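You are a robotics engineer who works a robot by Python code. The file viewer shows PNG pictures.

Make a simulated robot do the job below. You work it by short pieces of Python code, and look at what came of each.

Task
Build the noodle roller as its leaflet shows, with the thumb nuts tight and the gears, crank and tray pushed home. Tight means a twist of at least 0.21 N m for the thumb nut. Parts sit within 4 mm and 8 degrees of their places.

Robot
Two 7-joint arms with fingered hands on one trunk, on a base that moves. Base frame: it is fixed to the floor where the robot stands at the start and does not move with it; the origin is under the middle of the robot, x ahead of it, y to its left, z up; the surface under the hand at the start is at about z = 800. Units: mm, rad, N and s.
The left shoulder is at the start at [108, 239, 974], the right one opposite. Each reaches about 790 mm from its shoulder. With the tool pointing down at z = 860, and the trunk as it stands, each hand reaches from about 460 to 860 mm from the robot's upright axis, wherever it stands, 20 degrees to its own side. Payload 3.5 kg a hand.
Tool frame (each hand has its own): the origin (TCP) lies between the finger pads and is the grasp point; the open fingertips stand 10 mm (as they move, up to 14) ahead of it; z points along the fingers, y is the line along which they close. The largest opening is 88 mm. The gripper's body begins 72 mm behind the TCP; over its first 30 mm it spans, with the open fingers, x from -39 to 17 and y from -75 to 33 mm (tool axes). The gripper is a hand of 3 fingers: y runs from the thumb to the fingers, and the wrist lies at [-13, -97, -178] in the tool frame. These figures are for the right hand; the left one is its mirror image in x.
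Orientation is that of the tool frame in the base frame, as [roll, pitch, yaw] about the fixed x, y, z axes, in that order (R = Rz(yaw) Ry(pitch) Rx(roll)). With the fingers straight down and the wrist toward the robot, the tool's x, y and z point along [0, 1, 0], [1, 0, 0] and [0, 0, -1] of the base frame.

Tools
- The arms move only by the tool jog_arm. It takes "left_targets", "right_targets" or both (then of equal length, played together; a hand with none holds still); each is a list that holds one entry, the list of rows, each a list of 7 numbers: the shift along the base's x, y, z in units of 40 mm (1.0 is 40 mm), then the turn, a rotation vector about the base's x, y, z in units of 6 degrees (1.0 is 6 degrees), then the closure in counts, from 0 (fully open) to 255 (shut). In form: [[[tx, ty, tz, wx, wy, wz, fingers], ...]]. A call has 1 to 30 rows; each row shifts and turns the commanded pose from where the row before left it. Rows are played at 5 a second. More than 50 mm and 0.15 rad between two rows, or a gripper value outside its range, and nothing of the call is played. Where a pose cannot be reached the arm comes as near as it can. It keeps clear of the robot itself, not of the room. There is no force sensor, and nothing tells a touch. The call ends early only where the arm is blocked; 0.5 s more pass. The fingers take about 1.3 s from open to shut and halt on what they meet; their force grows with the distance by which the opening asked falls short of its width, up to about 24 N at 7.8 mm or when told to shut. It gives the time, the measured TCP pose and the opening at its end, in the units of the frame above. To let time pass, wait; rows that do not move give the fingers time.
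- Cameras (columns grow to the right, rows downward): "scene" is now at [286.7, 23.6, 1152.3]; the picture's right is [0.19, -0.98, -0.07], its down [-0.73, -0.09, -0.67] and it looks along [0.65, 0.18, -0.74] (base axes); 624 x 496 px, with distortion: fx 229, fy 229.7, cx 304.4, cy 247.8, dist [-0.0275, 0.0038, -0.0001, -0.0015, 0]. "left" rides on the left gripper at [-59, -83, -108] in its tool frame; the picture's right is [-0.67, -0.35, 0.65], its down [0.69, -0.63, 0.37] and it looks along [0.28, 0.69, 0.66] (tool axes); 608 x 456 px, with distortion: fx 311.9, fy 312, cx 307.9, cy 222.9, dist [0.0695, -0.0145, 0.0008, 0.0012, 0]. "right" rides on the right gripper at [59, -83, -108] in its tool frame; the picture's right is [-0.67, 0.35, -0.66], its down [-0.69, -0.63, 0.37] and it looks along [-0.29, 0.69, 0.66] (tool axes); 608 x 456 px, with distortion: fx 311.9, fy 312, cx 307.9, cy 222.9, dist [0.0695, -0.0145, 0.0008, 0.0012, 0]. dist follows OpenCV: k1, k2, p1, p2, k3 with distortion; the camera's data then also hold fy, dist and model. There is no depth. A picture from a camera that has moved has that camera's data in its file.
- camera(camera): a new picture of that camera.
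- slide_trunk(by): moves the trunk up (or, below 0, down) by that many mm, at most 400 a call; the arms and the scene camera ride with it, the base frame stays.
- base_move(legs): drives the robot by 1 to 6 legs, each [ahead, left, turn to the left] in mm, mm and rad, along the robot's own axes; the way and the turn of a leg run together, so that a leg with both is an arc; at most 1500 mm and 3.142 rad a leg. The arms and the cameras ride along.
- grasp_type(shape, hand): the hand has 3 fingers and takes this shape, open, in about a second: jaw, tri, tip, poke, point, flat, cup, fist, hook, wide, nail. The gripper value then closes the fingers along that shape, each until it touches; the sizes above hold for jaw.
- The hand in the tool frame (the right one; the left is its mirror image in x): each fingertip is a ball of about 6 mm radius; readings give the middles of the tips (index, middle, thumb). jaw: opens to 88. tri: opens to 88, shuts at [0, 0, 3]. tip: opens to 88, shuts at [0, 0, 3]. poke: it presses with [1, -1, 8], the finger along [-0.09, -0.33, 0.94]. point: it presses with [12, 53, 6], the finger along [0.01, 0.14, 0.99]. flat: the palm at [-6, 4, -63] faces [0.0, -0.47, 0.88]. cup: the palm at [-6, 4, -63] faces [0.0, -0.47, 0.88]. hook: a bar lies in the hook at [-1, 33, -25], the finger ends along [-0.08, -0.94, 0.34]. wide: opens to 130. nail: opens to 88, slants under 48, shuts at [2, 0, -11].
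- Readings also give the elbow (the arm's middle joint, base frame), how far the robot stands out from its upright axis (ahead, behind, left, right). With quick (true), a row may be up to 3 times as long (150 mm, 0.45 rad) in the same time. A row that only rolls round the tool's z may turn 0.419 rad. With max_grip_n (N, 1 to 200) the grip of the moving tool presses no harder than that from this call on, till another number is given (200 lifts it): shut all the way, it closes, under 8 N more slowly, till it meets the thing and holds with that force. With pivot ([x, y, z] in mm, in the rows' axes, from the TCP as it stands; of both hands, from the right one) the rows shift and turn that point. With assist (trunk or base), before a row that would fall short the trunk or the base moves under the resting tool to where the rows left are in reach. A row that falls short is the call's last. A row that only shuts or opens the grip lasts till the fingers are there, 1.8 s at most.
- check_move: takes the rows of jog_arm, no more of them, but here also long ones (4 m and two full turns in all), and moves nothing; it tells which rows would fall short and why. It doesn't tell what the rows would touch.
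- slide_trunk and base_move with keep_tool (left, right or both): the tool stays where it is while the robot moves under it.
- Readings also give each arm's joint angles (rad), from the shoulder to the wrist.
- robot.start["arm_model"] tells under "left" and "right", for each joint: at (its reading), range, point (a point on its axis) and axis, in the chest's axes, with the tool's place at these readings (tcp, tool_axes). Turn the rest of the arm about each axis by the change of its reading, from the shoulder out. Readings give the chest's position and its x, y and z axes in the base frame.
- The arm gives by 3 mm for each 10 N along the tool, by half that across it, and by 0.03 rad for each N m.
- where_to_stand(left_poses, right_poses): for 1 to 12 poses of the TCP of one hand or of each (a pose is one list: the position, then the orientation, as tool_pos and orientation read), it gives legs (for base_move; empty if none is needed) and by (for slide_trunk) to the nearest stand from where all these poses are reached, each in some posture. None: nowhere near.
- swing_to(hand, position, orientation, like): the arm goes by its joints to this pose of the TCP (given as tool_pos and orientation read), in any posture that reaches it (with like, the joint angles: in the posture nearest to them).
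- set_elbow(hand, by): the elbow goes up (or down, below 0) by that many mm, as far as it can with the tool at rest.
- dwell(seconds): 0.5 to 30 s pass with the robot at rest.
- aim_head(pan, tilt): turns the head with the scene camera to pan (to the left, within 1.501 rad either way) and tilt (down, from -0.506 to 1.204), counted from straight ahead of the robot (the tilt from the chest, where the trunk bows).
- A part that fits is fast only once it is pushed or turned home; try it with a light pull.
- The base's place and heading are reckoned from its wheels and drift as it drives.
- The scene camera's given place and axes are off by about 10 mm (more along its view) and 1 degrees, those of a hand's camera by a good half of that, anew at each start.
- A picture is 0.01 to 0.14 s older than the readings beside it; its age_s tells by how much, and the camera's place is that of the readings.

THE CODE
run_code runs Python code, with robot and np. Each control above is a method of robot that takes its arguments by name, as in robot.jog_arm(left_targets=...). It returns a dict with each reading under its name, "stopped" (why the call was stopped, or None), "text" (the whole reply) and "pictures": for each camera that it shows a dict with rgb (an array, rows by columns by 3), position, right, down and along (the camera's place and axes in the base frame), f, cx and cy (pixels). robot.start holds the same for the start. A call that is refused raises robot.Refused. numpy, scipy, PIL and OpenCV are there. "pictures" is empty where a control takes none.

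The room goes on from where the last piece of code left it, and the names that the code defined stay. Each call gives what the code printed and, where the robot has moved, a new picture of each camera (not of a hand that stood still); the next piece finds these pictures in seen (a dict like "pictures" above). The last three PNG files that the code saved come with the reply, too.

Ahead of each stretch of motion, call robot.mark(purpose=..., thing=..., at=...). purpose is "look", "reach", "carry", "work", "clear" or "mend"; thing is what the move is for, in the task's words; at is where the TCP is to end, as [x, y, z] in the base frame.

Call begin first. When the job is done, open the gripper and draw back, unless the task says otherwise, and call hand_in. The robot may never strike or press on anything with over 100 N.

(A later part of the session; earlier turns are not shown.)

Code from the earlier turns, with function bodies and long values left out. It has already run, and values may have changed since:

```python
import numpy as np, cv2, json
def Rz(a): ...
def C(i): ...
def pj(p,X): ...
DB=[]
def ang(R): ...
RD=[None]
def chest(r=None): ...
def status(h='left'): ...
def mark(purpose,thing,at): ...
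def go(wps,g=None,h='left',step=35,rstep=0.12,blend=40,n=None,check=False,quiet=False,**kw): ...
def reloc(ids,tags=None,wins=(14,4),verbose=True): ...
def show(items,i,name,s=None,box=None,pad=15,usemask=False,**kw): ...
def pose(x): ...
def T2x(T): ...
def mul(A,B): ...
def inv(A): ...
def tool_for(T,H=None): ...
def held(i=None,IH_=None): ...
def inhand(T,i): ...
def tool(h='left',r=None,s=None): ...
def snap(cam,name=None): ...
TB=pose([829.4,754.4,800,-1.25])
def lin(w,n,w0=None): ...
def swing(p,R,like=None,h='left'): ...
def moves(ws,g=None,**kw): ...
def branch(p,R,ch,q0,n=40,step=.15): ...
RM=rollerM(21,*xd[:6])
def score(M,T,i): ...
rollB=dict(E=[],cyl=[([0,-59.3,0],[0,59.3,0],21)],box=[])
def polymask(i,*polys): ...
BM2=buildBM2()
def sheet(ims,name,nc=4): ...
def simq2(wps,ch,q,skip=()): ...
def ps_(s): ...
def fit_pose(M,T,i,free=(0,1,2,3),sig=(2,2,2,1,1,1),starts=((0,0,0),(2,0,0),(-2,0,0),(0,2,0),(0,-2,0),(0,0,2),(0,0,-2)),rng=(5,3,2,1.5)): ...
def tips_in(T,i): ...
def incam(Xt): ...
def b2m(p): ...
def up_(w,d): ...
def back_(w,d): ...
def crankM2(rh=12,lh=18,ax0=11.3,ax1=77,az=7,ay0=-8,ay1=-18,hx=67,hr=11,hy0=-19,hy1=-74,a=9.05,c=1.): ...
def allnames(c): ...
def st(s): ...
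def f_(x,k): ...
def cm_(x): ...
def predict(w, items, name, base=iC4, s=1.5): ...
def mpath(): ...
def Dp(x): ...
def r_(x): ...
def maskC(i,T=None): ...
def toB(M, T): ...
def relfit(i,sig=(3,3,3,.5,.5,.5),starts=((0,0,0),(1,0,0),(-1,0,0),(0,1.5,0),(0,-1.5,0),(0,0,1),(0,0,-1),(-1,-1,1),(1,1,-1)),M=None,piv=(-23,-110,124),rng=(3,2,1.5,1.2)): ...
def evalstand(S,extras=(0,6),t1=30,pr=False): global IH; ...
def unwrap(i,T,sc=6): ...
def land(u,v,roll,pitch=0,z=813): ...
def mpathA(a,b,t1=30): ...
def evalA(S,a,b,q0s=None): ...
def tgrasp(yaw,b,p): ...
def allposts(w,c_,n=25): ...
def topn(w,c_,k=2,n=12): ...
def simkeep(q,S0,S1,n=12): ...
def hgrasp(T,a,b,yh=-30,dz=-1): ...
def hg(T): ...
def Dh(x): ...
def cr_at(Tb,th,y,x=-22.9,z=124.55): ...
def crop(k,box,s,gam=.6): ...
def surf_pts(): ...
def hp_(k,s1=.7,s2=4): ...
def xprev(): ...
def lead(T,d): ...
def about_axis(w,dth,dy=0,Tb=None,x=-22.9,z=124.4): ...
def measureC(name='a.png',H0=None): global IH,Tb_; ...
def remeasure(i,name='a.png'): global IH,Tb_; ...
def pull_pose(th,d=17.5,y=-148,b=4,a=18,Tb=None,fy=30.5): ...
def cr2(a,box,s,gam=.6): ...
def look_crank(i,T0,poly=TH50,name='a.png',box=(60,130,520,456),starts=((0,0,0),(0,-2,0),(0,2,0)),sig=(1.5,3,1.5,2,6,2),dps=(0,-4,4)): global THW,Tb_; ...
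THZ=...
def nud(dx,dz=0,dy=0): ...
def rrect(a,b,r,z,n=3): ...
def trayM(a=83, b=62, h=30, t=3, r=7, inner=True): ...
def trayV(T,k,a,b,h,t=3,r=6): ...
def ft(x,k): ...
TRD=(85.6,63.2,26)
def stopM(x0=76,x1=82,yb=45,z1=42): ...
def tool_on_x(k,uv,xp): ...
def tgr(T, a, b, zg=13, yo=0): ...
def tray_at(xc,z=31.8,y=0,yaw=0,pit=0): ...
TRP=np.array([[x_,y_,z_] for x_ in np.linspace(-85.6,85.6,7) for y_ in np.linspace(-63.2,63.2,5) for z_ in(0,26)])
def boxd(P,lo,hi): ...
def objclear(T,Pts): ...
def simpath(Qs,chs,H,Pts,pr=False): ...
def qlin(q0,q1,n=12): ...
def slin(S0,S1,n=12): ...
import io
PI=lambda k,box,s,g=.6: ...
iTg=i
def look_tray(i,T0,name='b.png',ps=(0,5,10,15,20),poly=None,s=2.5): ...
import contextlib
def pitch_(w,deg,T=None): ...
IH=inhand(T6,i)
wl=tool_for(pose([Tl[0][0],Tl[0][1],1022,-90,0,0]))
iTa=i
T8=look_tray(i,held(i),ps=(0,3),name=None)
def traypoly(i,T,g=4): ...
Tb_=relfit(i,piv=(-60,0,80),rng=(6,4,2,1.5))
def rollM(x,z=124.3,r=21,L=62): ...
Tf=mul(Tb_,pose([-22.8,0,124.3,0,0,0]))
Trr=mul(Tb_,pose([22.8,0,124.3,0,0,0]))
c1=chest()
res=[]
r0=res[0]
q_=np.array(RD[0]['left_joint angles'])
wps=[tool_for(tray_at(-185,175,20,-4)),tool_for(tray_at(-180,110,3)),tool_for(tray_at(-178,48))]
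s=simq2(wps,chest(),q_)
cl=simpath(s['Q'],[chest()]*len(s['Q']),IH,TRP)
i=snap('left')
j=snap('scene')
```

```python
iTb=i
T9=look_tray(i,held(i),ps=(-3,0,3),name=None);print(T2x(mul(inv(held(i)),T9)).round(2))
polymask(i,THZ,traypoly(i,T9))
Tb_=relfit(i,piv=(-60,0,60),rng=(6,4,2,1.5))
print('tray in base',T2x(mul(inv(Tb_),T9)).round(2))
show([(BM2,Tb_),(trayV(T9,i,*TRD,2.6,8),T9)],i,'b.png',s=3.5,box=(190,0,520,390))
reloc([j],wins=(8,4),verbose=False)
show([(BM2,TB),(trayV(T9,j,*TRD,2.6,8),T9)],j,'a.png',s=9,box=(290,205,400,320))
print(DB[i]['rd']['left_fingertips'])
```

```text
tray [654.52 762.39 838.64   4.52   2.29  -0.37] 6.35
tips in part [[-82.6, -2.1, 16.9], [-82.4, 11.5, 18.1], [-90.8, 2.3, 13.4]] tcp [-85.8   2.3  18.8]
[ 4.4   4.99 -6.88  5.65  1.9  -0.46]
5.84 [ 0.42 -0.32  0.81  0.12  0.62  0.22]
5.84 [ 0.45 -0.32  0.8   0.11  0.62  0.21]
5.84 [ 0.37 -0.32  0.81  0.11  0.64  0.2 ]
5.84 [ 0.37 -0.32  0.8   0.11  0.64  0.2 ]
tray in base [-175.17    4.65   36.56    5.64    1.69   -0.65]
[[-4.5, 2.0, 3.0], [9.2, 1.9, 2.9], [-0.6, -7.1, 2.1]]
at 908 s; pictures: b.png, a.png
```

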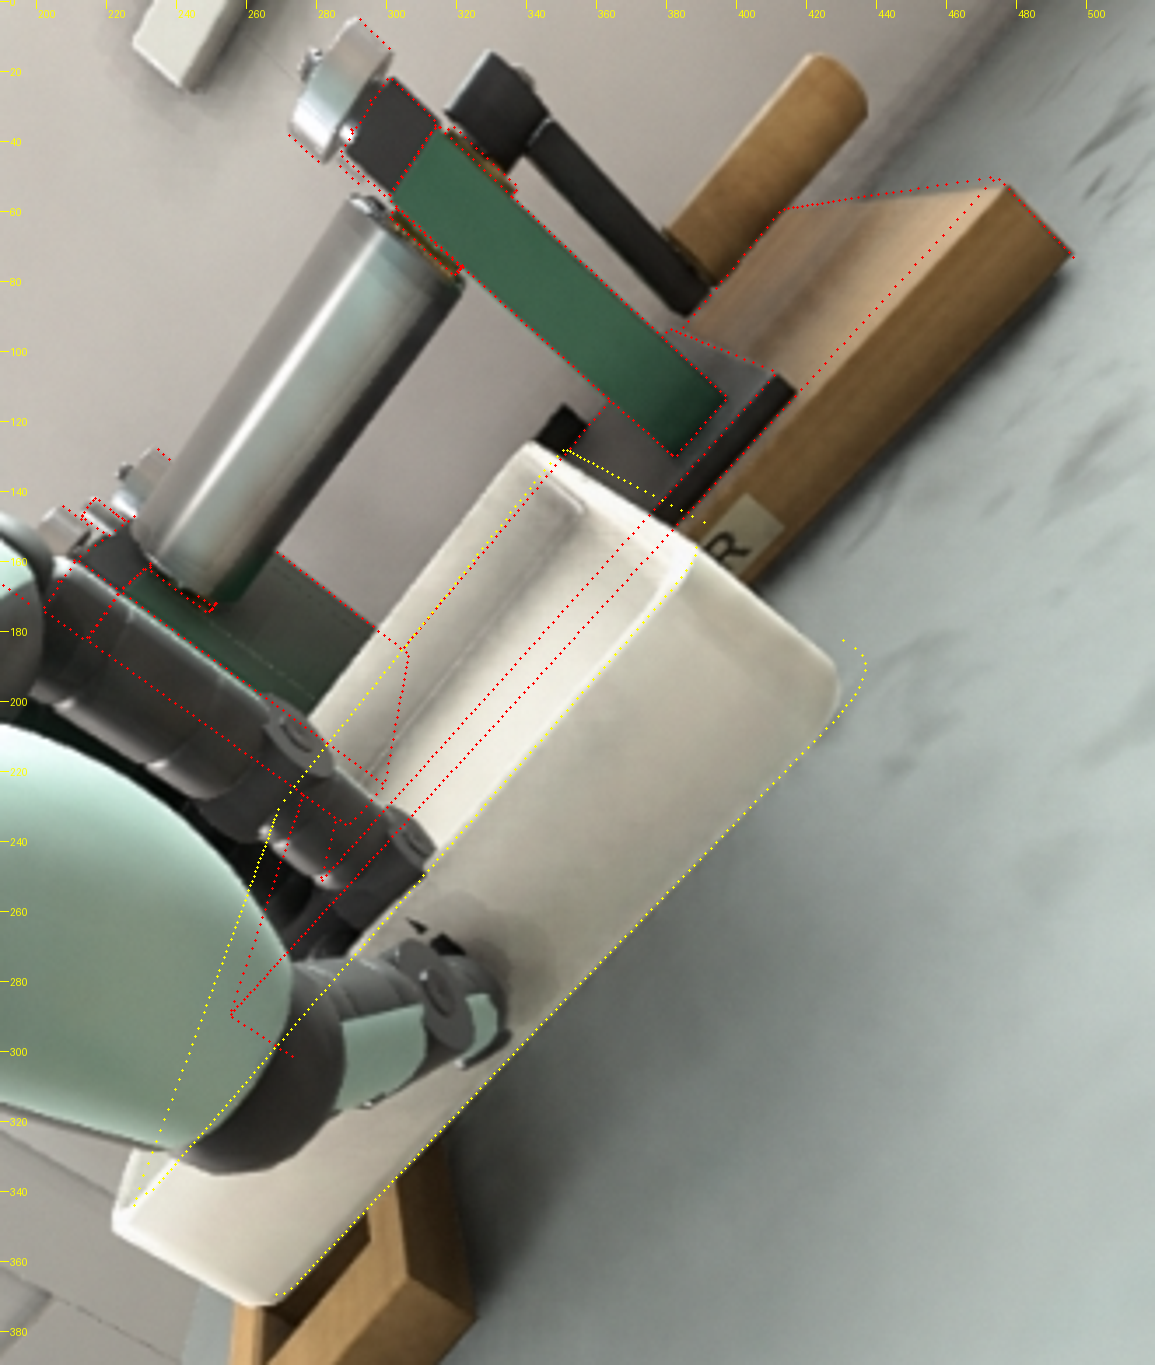

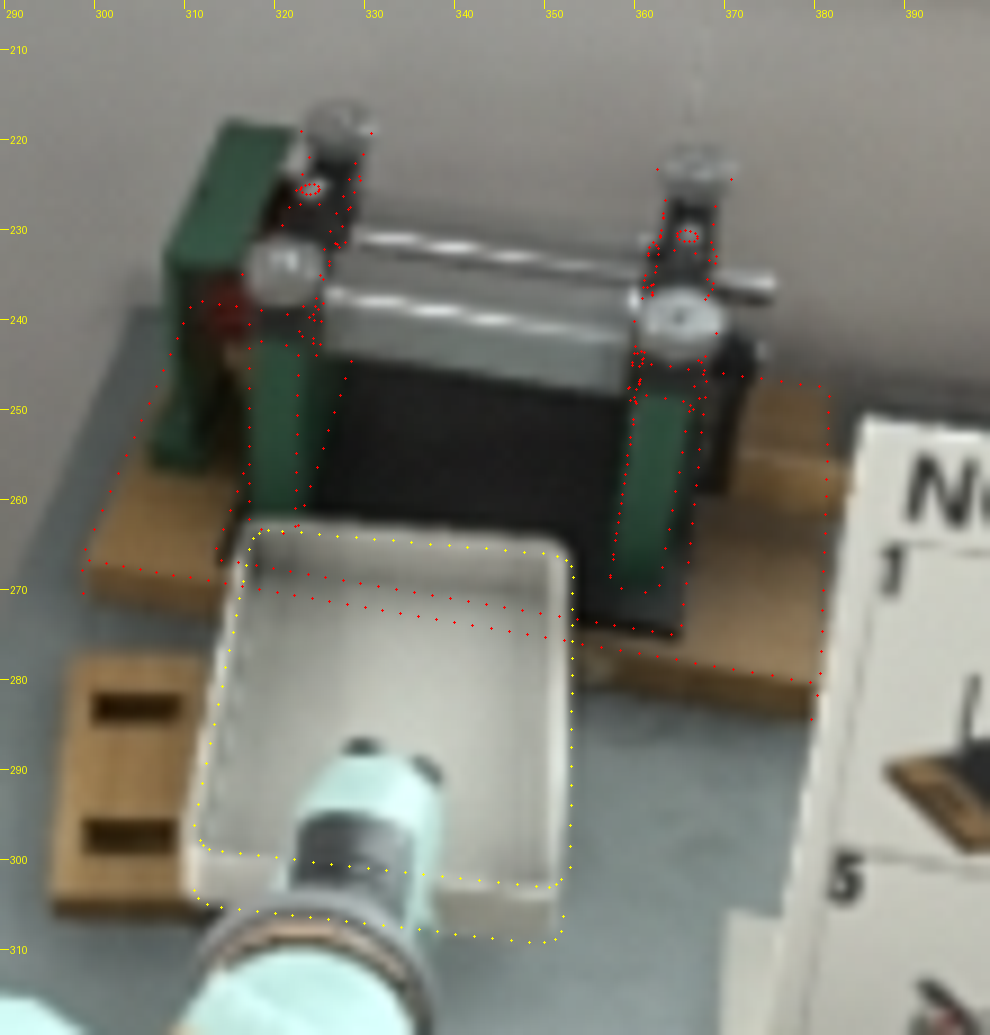

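```python
def look_tray2(i,T0,name='b.png',yaws=(0,4,8,-4),ps=(0,3),dz=(0,),dy=(0,),poly=None,s=3.5,box=(190,0,520,390),extra=[]):
    polymask(i,poly or THZ);out=[];Pv=pose([-83,0,13,0,0,0])
    for yw in yaws:
      for p_ in ps:
        for z_ in dz:
          for y_ in dy:
            Ta=mul(T0,mul(mul(Pv,pose([0,y_,z_,yw,p_,0])),inv(Pv)));M=trayV(Ta,i,*TRD,2.6,8)
            with contextlib.redirect_stdout(io.StringIO()): Ta=fit_pose(M,Ta,i,free=(0,1,2,3,4,5),sig=(6,10,10,8,8,6),starts=((0,0,0),),rng=(10,6,4,2.5,1.5))
            out.append((score(M,Ta,i),Ta,M))
    out.sort(key=lambda a:-a[0])
    for o in out[:3]: print('tray',T2x(o[1]).round(2),round(o[0],2))
    tips_in(out[0][1],i)
    if name: show([(out[0][2],out[0][1])]+extra,i,name,s=s,box=box)
    return out[0][1]
T9=look_tray2(i,held(i),yaws=(4,7,10),ps=(0,3),dz=(0,-3))
print('tray in base',T2x(mul(inv(Tb_),T9)).round(2))
show([(BM2,TB),(trayV(T9,j,*TRD,2.6,8),T9)],j,'a.png',s=9,box=(290,205,400,320))
sheet([PI(k,(260,215,350,320),8,.7) for k in (iTg,iTa,iTb)],'c.png',3)
```

```text
tray [653.15 765.78 843.73   4.88  -0.69  -0.22] 8.12
tray [653.11 765.78 843.75   4.88  -0.69  -0.23] 8.12
tray [653.04 765.78 843.77   4.87  -0.68  -0.22] 8.09
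tips in part [[-80.5, -4.9, 16.1], [-80.1, 8.8, 17.2], [-88.8, -0.4, 12.9]] tcp [-83.5  -0.4  18.1]
tray in base [-176.67    8.03   41.62    6.02   -1.29   -0.5 ]
at 908 s; pictures: b.png, a.png, c.png
```

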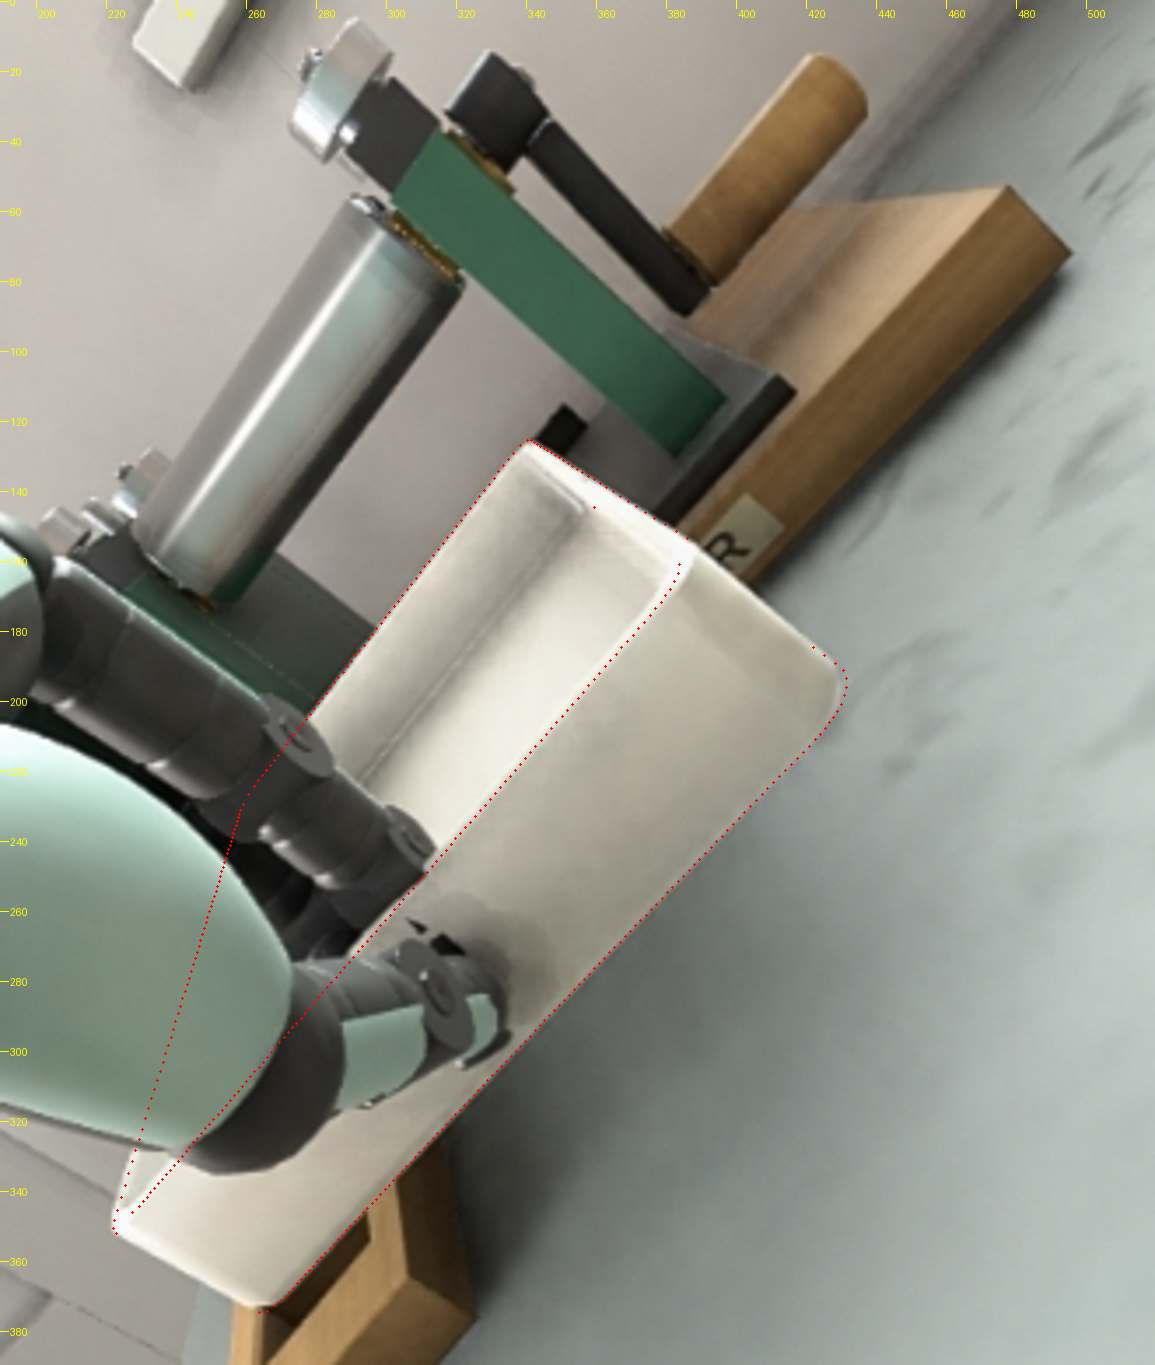

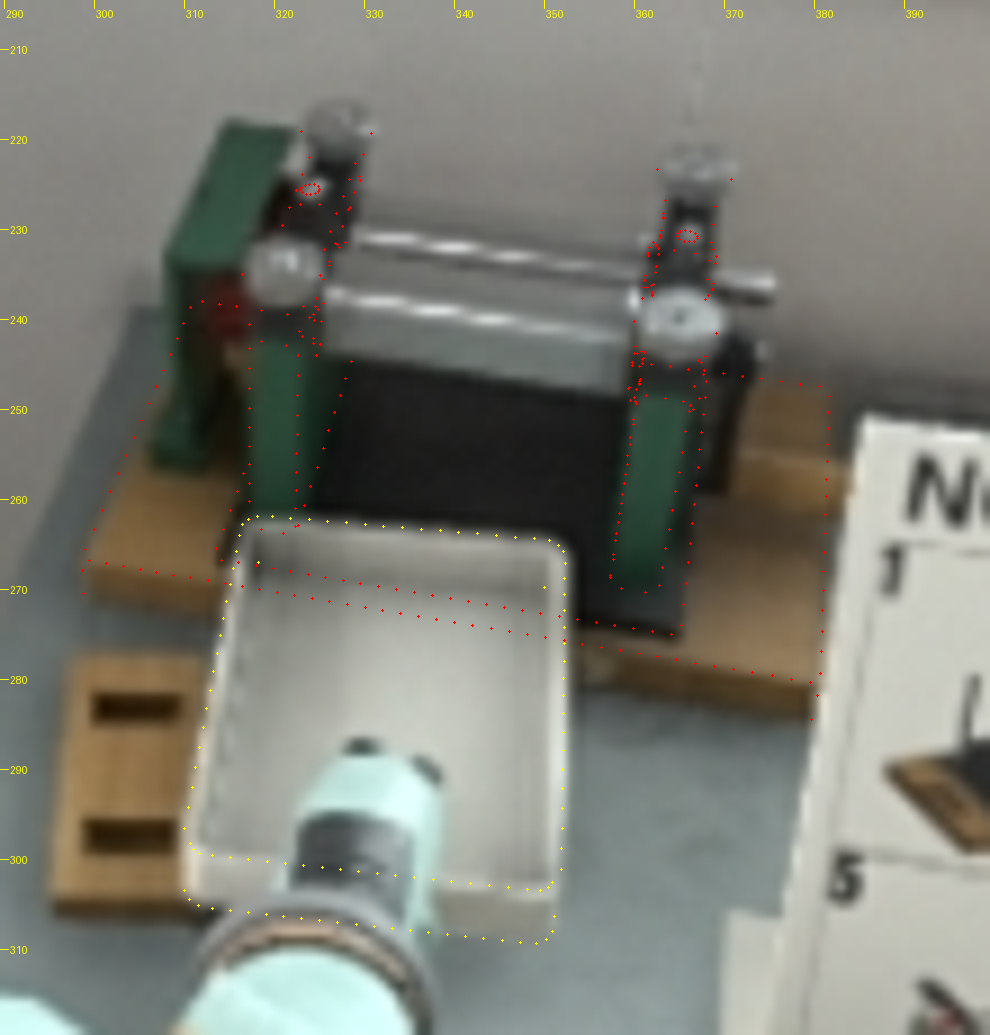

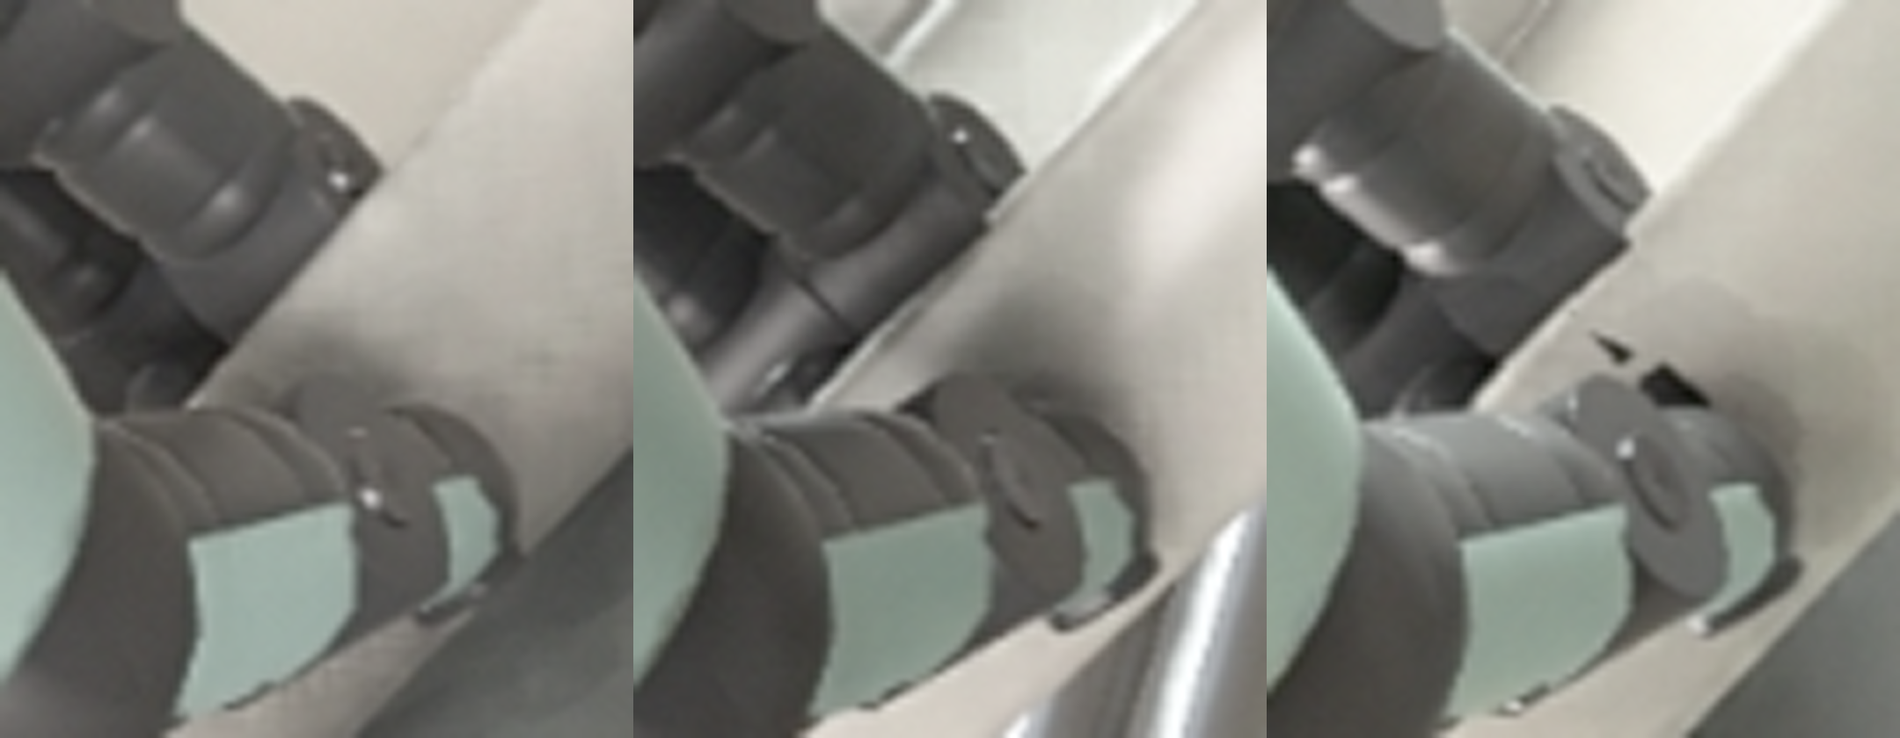

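```python
IH=inhand(T9,i)
def tray_goal(xc,z,y=0,yaw=0,pit=0): return tool_for(mul(Tb_,pose([xc,y,z,yaw,pit,0])))
w=tray_goal(-159,39,0,0,-.5);print(w[0]-tool()[0],ang(w[1]))
go([w],step=8,rstep=.04)
def tray_state(yaws=(0,3,-3),name='b.png',box=(170,0,560,400),s=3):
    global i,Tb_,IH,TTn
    i=snap('left');TTn=look_tray2(i,held(i),yaws=yaws,ps=(0,),dz=(0,),name=None)
    print('slip',T2x(mul(inv(held(i)),TTn)).round(2));IH=inhand(TTn,i)
    polymask(i,THZ,traypoly(i,TTn));Tb_=relfit(i,piv=(-60,0,60),rng=(6,4,2,1.5),starts=((0,0,0),(2,0,0),(-2,0,0),(0,2,0),(0,-2,0)))
    L=mul(inv(Tb_),TTn);print('tray in base',T2x(L).round(2))
    print('rear corners',[(L[0]+L[1]@[85.6,b,0]).round(1).tolist() for b in(-63.2,63.2)],'front',[(L[0]+L[1]@[-85.6,b,0]).round(1).tolist() for b in(-63.2,63.2)])
    show([(BM2,Tb_),(trayV(TTn,i,*TRD,2.6,8),TTn)],i,name,s=s,box=box)
    return L
L=tray_state()
j=snap('scene');reloc([j],wins=(8,4),verbose=False)
show([(BM2,TB),(trayV(mul(TB,L),j,*TRD,2.6,8),mul(TB,L))],j,'a.png',s=9,box=(290,205,400,320))
```

```text
[17.4   0.27 -1.66] [ -3.29   4.54 -27.74]
left tcp [588.21 758.94 861.3 ] ang [ -3.65   4.58 -28.11] w 0.2 q [0.7, 0.838, -1.11, 1.796, 0.187, -1.491, 2.011] elb [ 333. 1037. 1052.] rob [  1.51 693.11 -16.21] tr [-290.0, 165.0] t 909.6  
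tray [670.98 753.82 840.9   -1.45   0.6    0.6 ] 8.04
tray [671.02 756.43 840.93  -1.45   0.61   0.59] 8.02
tray [671.02 756.43 840.94  -1.45   0.61   0.6 ] 8.02
tips in part [[-80.2, -2.2, 16.0], [-79.8, 11.5, 17.0], [-88.4, 2.3, 12.7]] tcp [-83.2   2.3  18. ]
slip [-0.6  -2.53 -1.04  0.04  0.84  0.27]
6.14 [-4.18 -0.38  0.08 -0.19 -0.03  0.61]
6.13 [-4.22 -0.37  0.05 -0.15 -0.04  0.61]
6.13 [-4.29 -0.36  0.07 -0.13 -0.04  0.61]
6.13 [-4.28 -0.37  0.06 -0.13 -0.05  0.61]
tray in base [-154.18   -4.17   40.91   -0.02    0.63   -0.01]
rear corners [[-68.6, -67.4, 40.0], [-68.6, 59.0, 40.0]] front [[-239.8, -67.3, 41.9], [-239.8, 59.1, 41.8]]
at 910 s; pictures: scene, left, b.png, a.png
```

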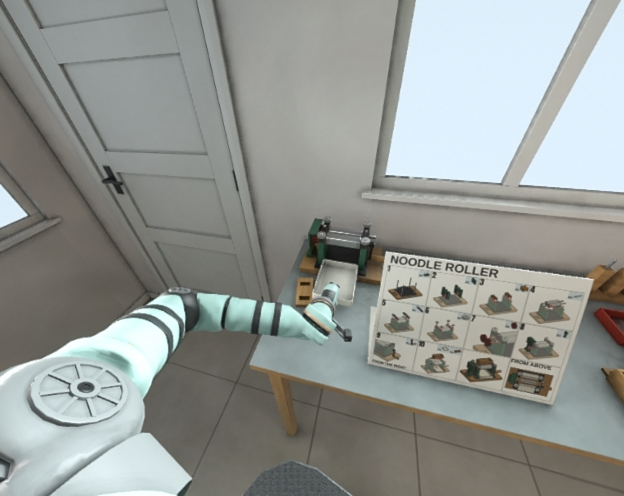

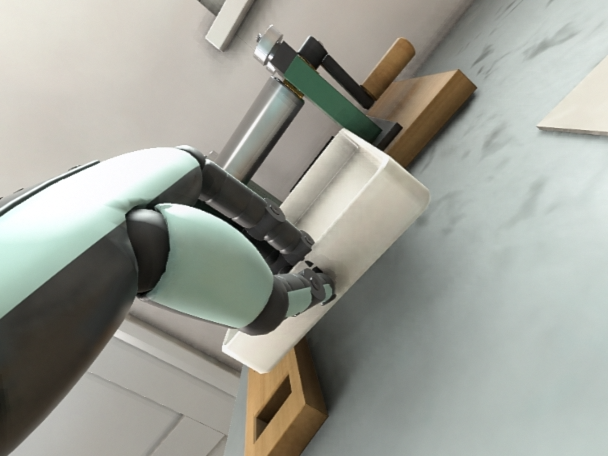

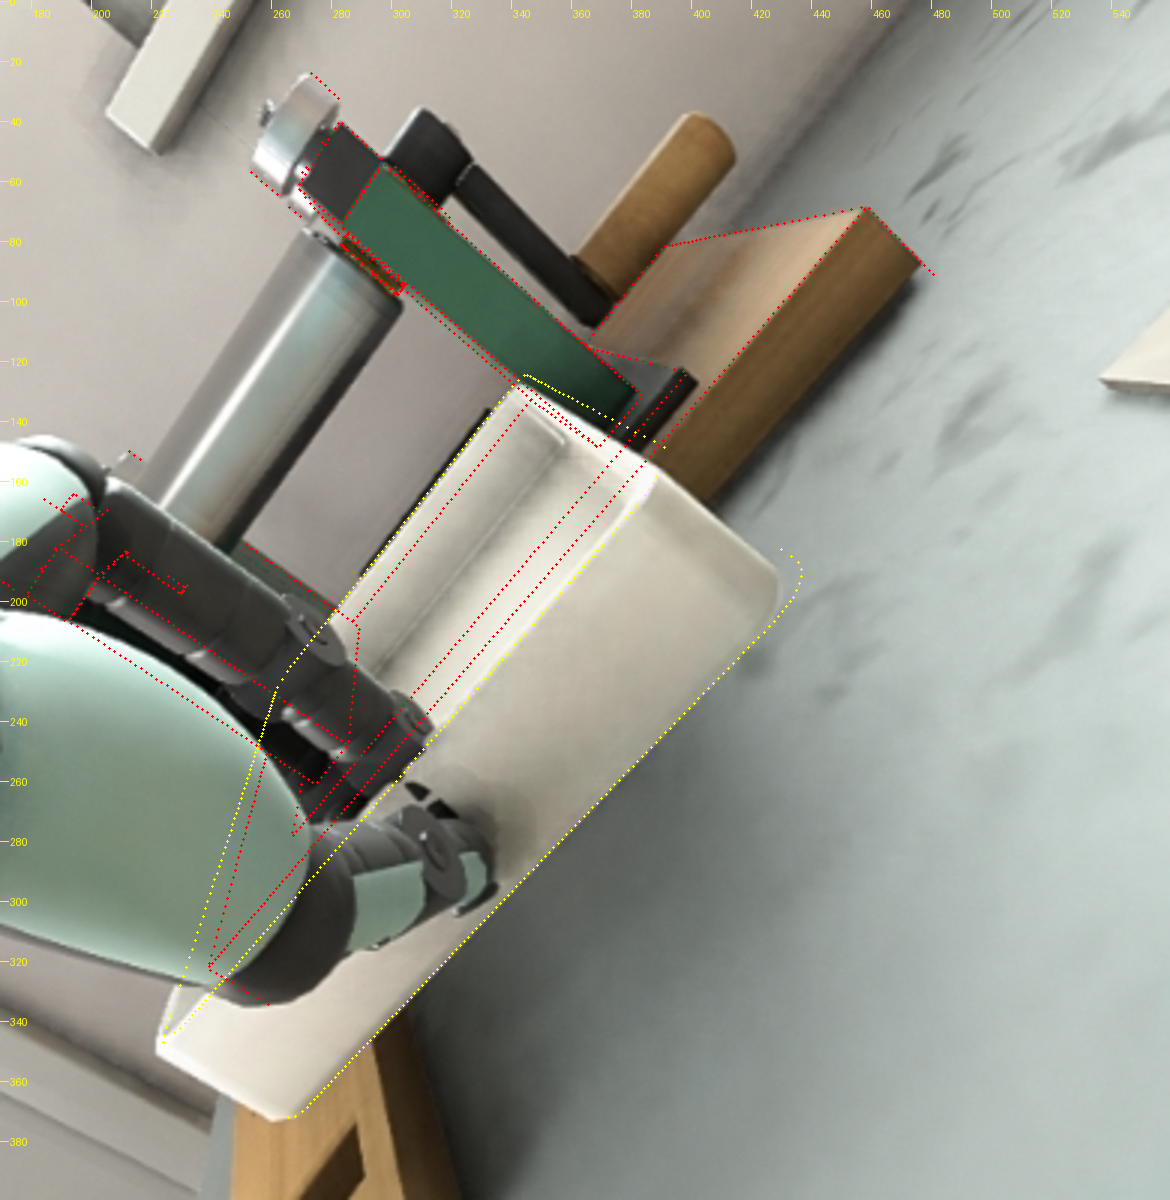

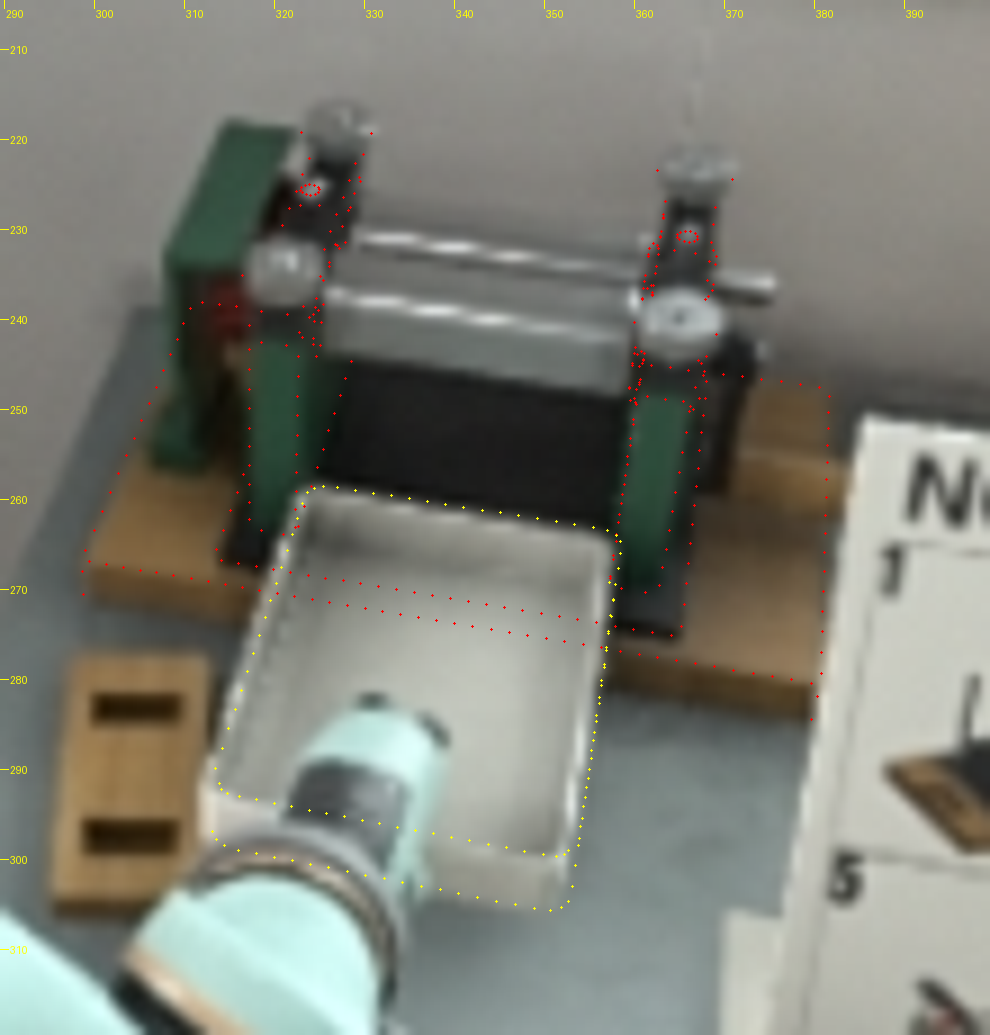

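```python
_trayV=trayV
def trayV(T,k,a,b,h,t=3,r=6):
    M=_trayV(T,k,a,b,h,t,r)
    M['cyl']=[([sx*(a-r),sy*(b-r),1],[sx*(a-r),sy*(b-r),h-1],r) for sx,sy in((-1,-1),(-1,1))]
    M['E']=M['E']+[np.array([[-a+r,-b,h-.4],[a-r,-b,h-.4]])]
    return M
IH=inhand(T9,iTb)
TTn=look_tray2(i,held(i),yaws=(0,2,-2),ps=(0,),dy=(0,2),name='b.png')
IH=inhand(TTn,i);L=mul(inv(Tb_),TTn);print(T2x(L).round(2))
```

```text
tray [671.72 756.43 840.73  -1.52   0.53   0.52] 8.74
tray [671.73 756.43 840.73  -1.52   0.53   0.52] 8.74
tray [671.72 756.43 840.73  -1.52   0.53   0.52] 8.74
tips in part [[-80.5, -4.8, 16.3], [-80.2, 8.8, 17.3], [-88.8, -0.4, 13.0]] tcp [-83.6  -0.4  18.3]
[-153.51   -1.55   40.71   -0.09    0.56   -0.09]
at 910 s; pictures: b.png
```

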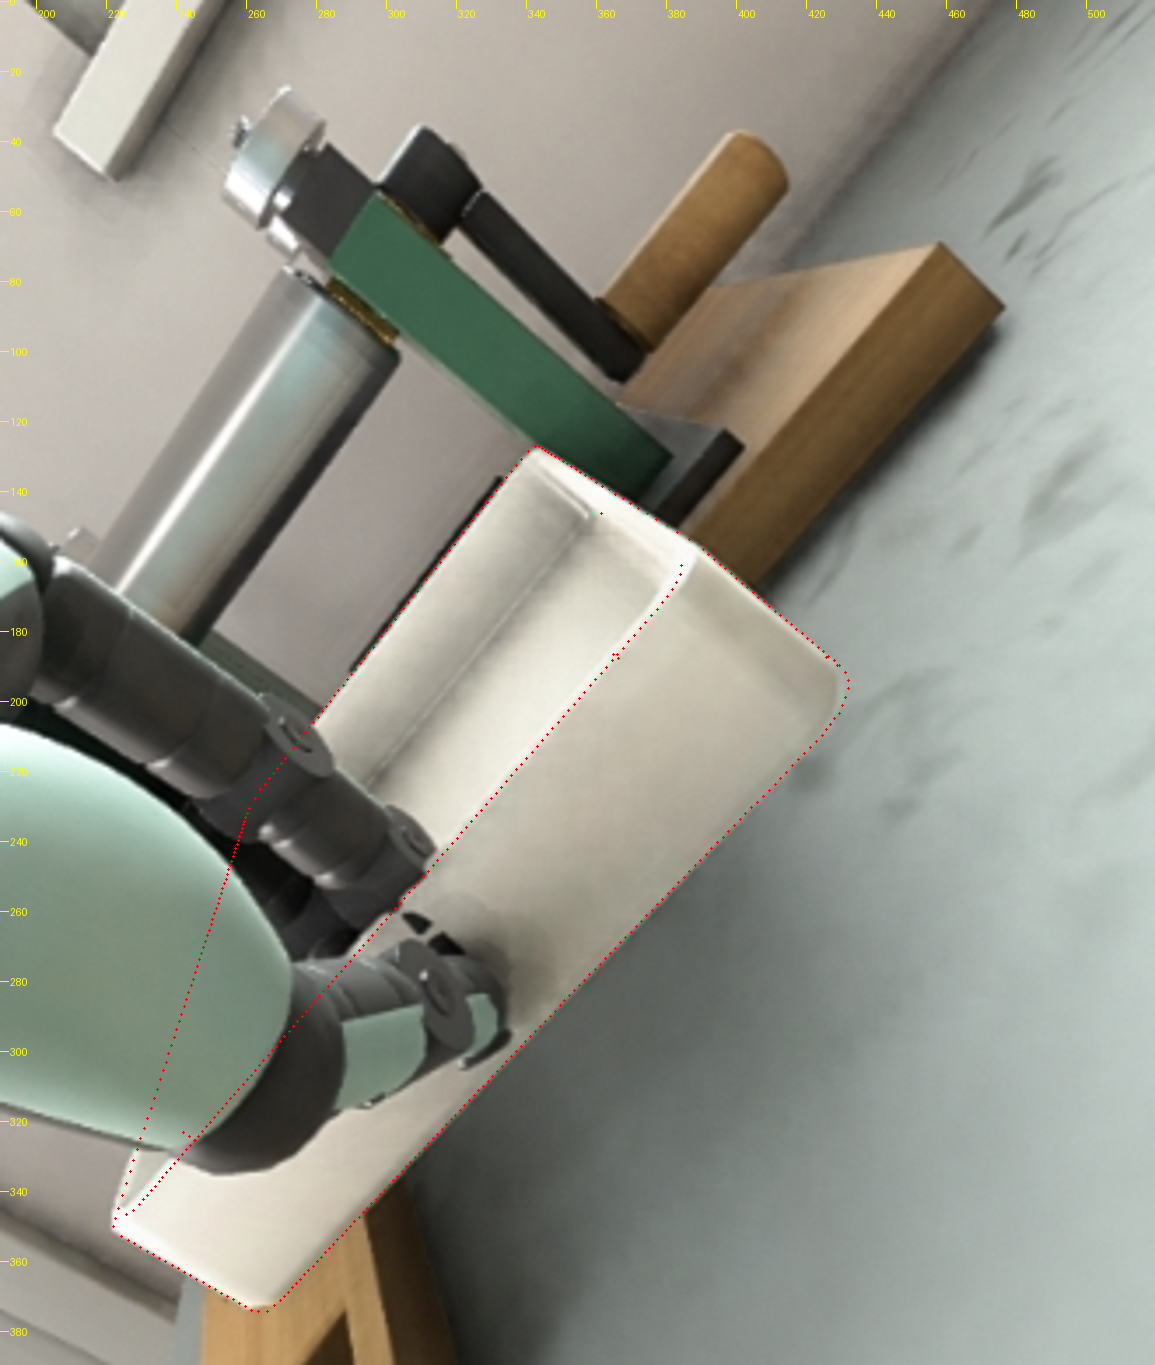

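```python
mark('carry','tray',tray_goal(-9.6,31.8)[0])
w1=tray_goal(-151,39.5,.4,0,.2);w2=tray_goal(-105,37,.2,0,0)
moves([w1]+lin(w2,4,w1));status()
L=tray_state(yaws=(0,2,-2))
```

```text
left tcp [636.33 759.74 855.9 ] ang [ -3.67   4.64 -28.34] w 0.2 q [0.789, 0.813, -1.136, 1.607, 0.178, -1.328, 1.97] elb [ 353. 1022. 1061.] rob [  1.78 693.33 -16.23] tr [-290.0, 165.0] t 911.0  
tray [719.05 756.93 837.44  -2.46   0.54   1.5 ] 7.93
tray [719.04 756.93 837.45  -2.47   0.55   1.51] 7.92
tray [719.03 756.92 837.45  -2.47   0.55   1.5 ] 7.92
tips in part [[-82.2, -6.1, 16.9], [-81.5, 9.1, 17.1], [-87.3, -0.5, 15.3]] tcp [-83.4  -0.5  18.6]
slip [-0.22 -1.17 -0.77 -1.12  0.29  0.88]
6.23 [-4.47  0.05  0.71  0.04 -0.12  0.6 ]
6.23 [-4.47  0.05  0.71  0.04 -0.12  0.6 ]
6.23 [-4.49  0.05  0.72  0.04 -0.14  0.6 ]
6.23 [-4.46  0.05  0.71  0.04 -0.14  0.6 ]
tray in base [-105.96   -0.14   36.83   -1.26    0.65    0.91]
rear corners [[-21.8, -65.2, 34.9], [-19.0, 61.2, 36.9]] front [[-192.9, -61.4, 36.8], [-190.1, 64.9, 38.8]]
at 911 s; pictures: scene, left, b.png
```

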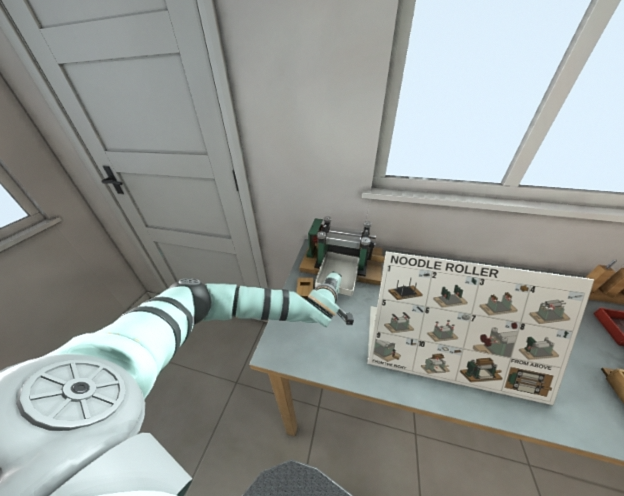

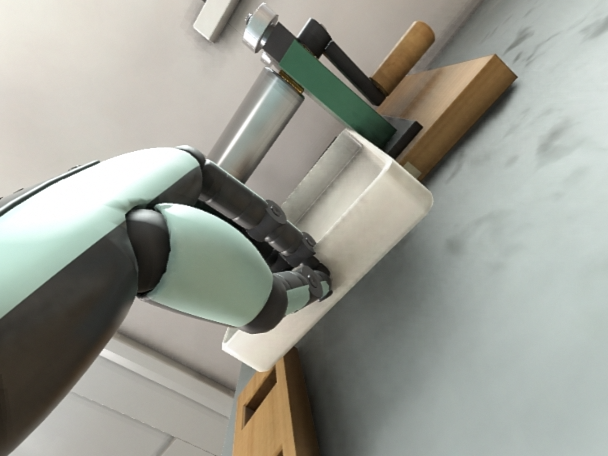

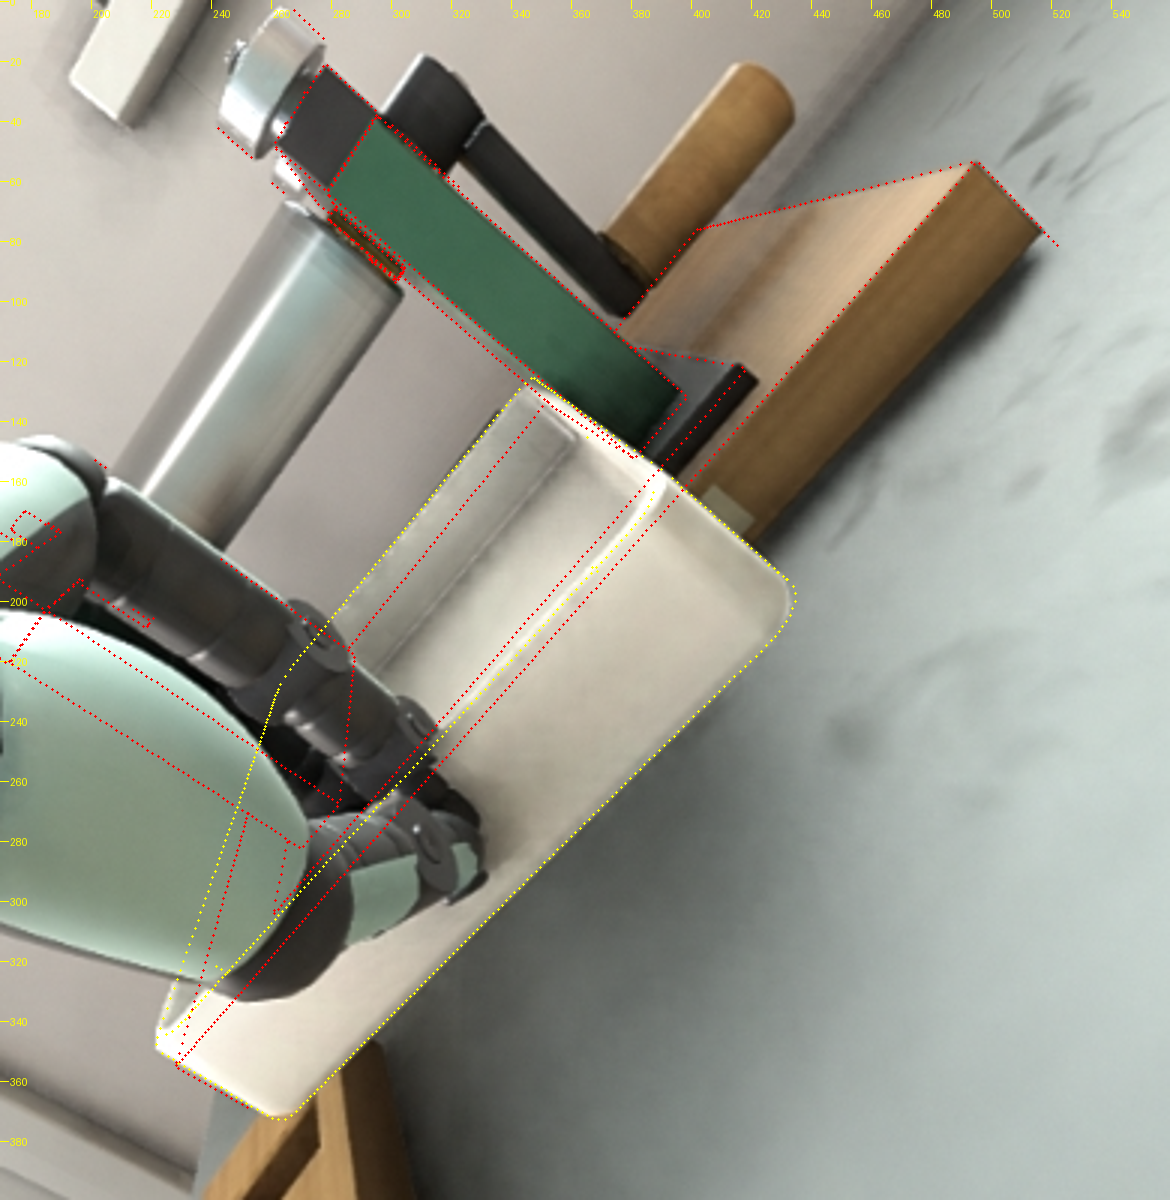

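```python
w2=tray_goal(-42,33.3,0,-.3,.3)
print(w2[0]-tool()[0],ang(w2[1]))
moves(lin(w2,5),max_grip_n=12);status()
L=tray_state(yaws=(0,2,-2));print(DB[i]['rd']['left_fingertips'])
```

```text
[63.81 -2.27 -3.9 ] [ -2.46   3.89 -28.77]
left tcp [701.   757.38 852.7 ] ang [ -2.23   3.9  -28.97] w 0.2 q [0.901, 0.73, -1.164, 1.302, 0.15, -1.11, 1.93] elb [ 373.  984. 1071.] rob [  1.78 693.33 -16.23] tr [-290.0, 165.0] t 912.4  
tray [783.43 754.57 834.74  -2.59  -0.33   0.19] 7.57
tray [784.27 755.85 834.49  -1.66  -0.44   0.55] 7.25
tray [784.25 755.82 834.51  -1.68  -0.43   0.54] 7.25
tips in part [[-82.2, -6.1, 16.1], [-80.6, 7.4, 17.7], [-87.1, -0.7, 13.8]] tcp [-83.1  -1.2  19.3]
slip [-0.24 -1.28 -0.11 -1.28 -0.38 -0.39]
5.23 [-1.24 -0.75 -0.57  0.11 -0.13  0.18]
5.22 [-0.92 -0.79 -0.78  0.05 -0.08  0.13]
5.21 [-2.21 -0.47  0.57  0.09 -0.19  0.5 ]
5.08 [-2.86 -0.58  0.16  0.04  0.1   0.15]
tray in base [-44.78  -0.19  35.27  -1.45  -0.2    0.  ]
rear corners [[39.2, -65.5, 35.6], [42.4, 60.8, 35.6]] front [[-132.0, -61.2, 35.0], [-128.8, 65.2, 35.0]]
[[-5.1, -0.6, 2.9], [8.5, 1.2, 3.1], [0.2, -6.2, 2.9]]
at 912 s; pictures: scene, left, b.png
```

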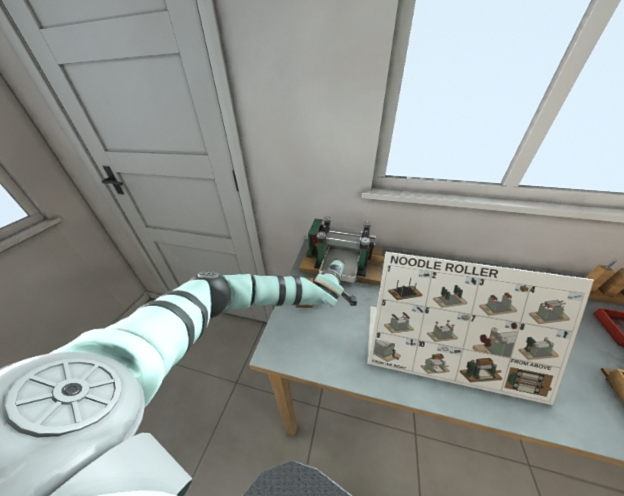

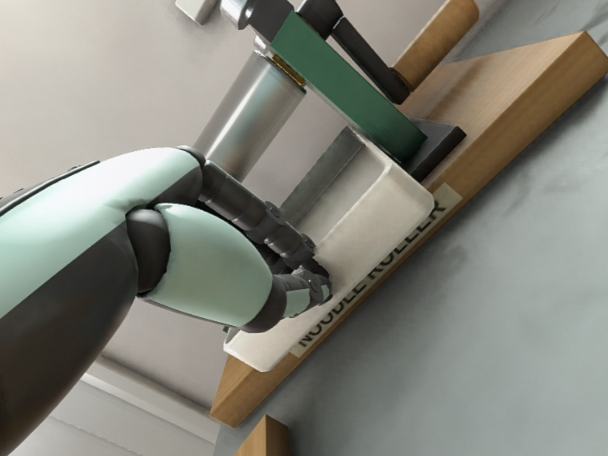

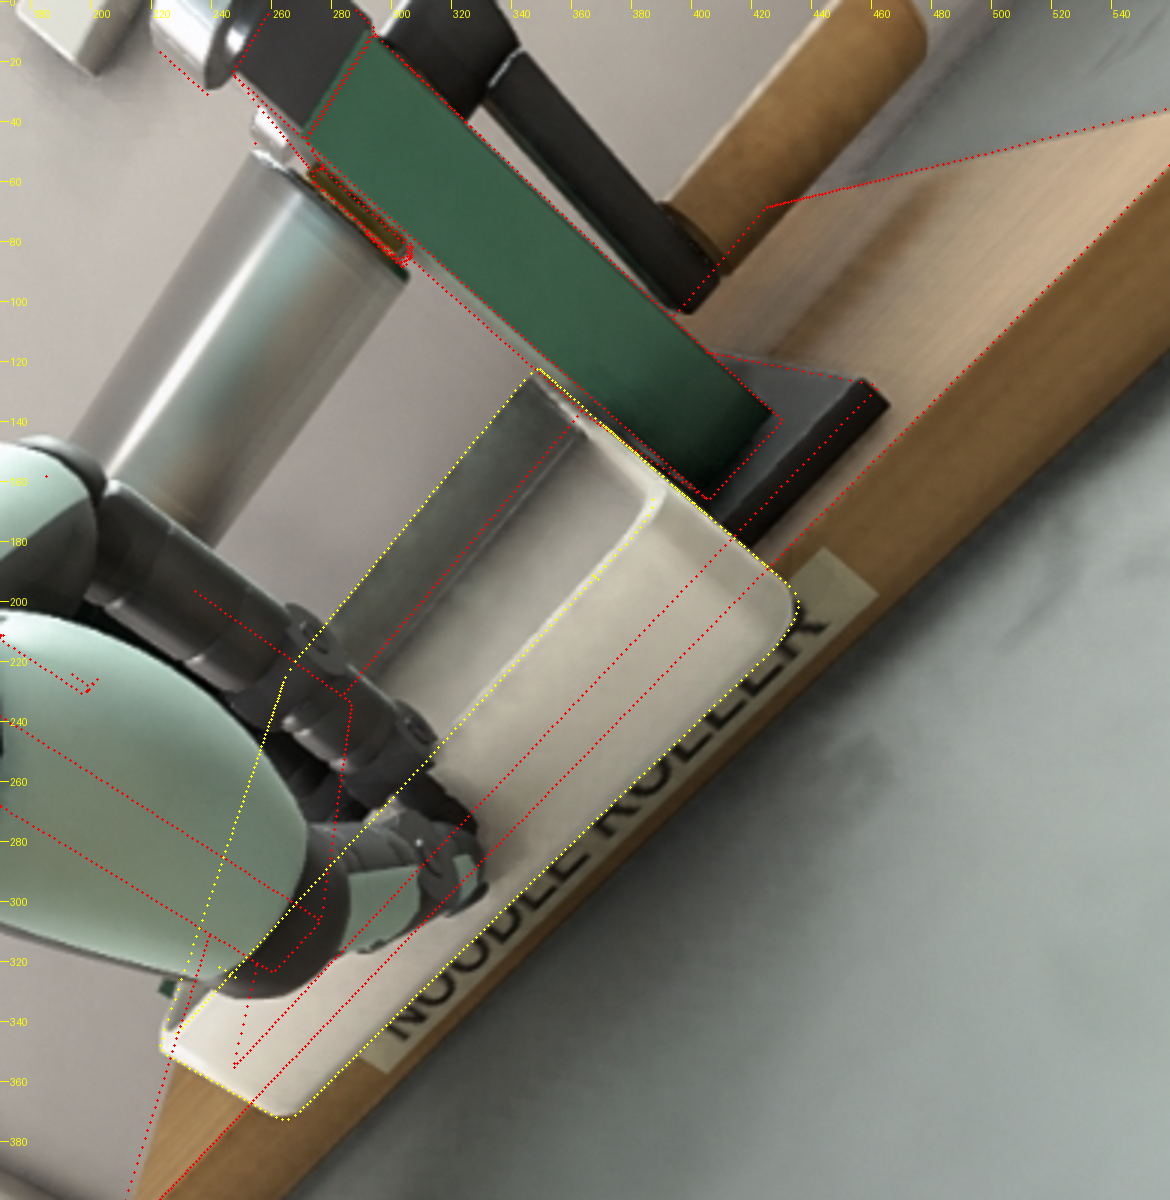

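```python
mark('work','tray',tray_goal(-9.6,31.8)[0])
w0=tool();Lc=mul(inv(Tb_),TTn)
w1=up_(w0,TB[1]@[22,-.6,-2.6]);w2=up_(w0,TB[1]@[35.5,-.8,-3.0])
moves(lin(w1,2)+lin(w2,3,w1));status()
L=tray_state(yaws=(0,2,-2),box=(170,0,608,440),s=2.6);print(DB[i]['rd']['left_fingertips'])
```

```text
left tcp [732.99 755.55 850.8 ] ang [ -2.29   3.9  -29.03] w 0.2 q [0.965, 0.654, -1.18, 1.08, 0.124, -0.953, 1.88] elb [ 382.  959. 1076.] rob [  1.78 693.33 -16.23] tr [-290.0, 165.0] t 913.9  
tray [816.22 750.43 837.96  -3.45  -2.75  -0.76] 7.75
tray [819.23 754.37 837.16  -0.71  -3.27   0.63] 7.69
tray [816.29 750.5  837.95  -3.41  -2.77  -0.73] 7.61
tips in part [[-80.5, -4.6, 15.2], [-79.1, 7.1, 15.9], [-85.4, -0.9, 12.8]] tcp [-81.4  -1.6  17.4]
slip [-1.03 -1.01  5.19 -0.74 -2.36 -0.95]
4.93 [-3.49 -0.59  0.09  0.57  0.19  0.32]
4.82 [-2.54 -0.7  -0.49  0.19  0.35  0.1 ]
4.81 [-2.53 -0.7  -0.51  0.17  0.38  0.09]
4.07 [-1.97  2.33 -0.77 -0.49  0.03 -0.35]
tray in base [-9.57 -4.28 38.06 -2.74 -2.96 -1.07]
rear corners [[72.7, -71.5, 43.6], [78.9, 54.7, 41.3]] front [[-98.0, -63.3, 34.8], [-91.9, 62.9, 32.5]]
[[-3.2, -0.1, 2.1], [8.5, 1.2, 3.1], [0.4, -5.7, 2.4]]
at 914 s; pictures: scene, left, b.png
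```

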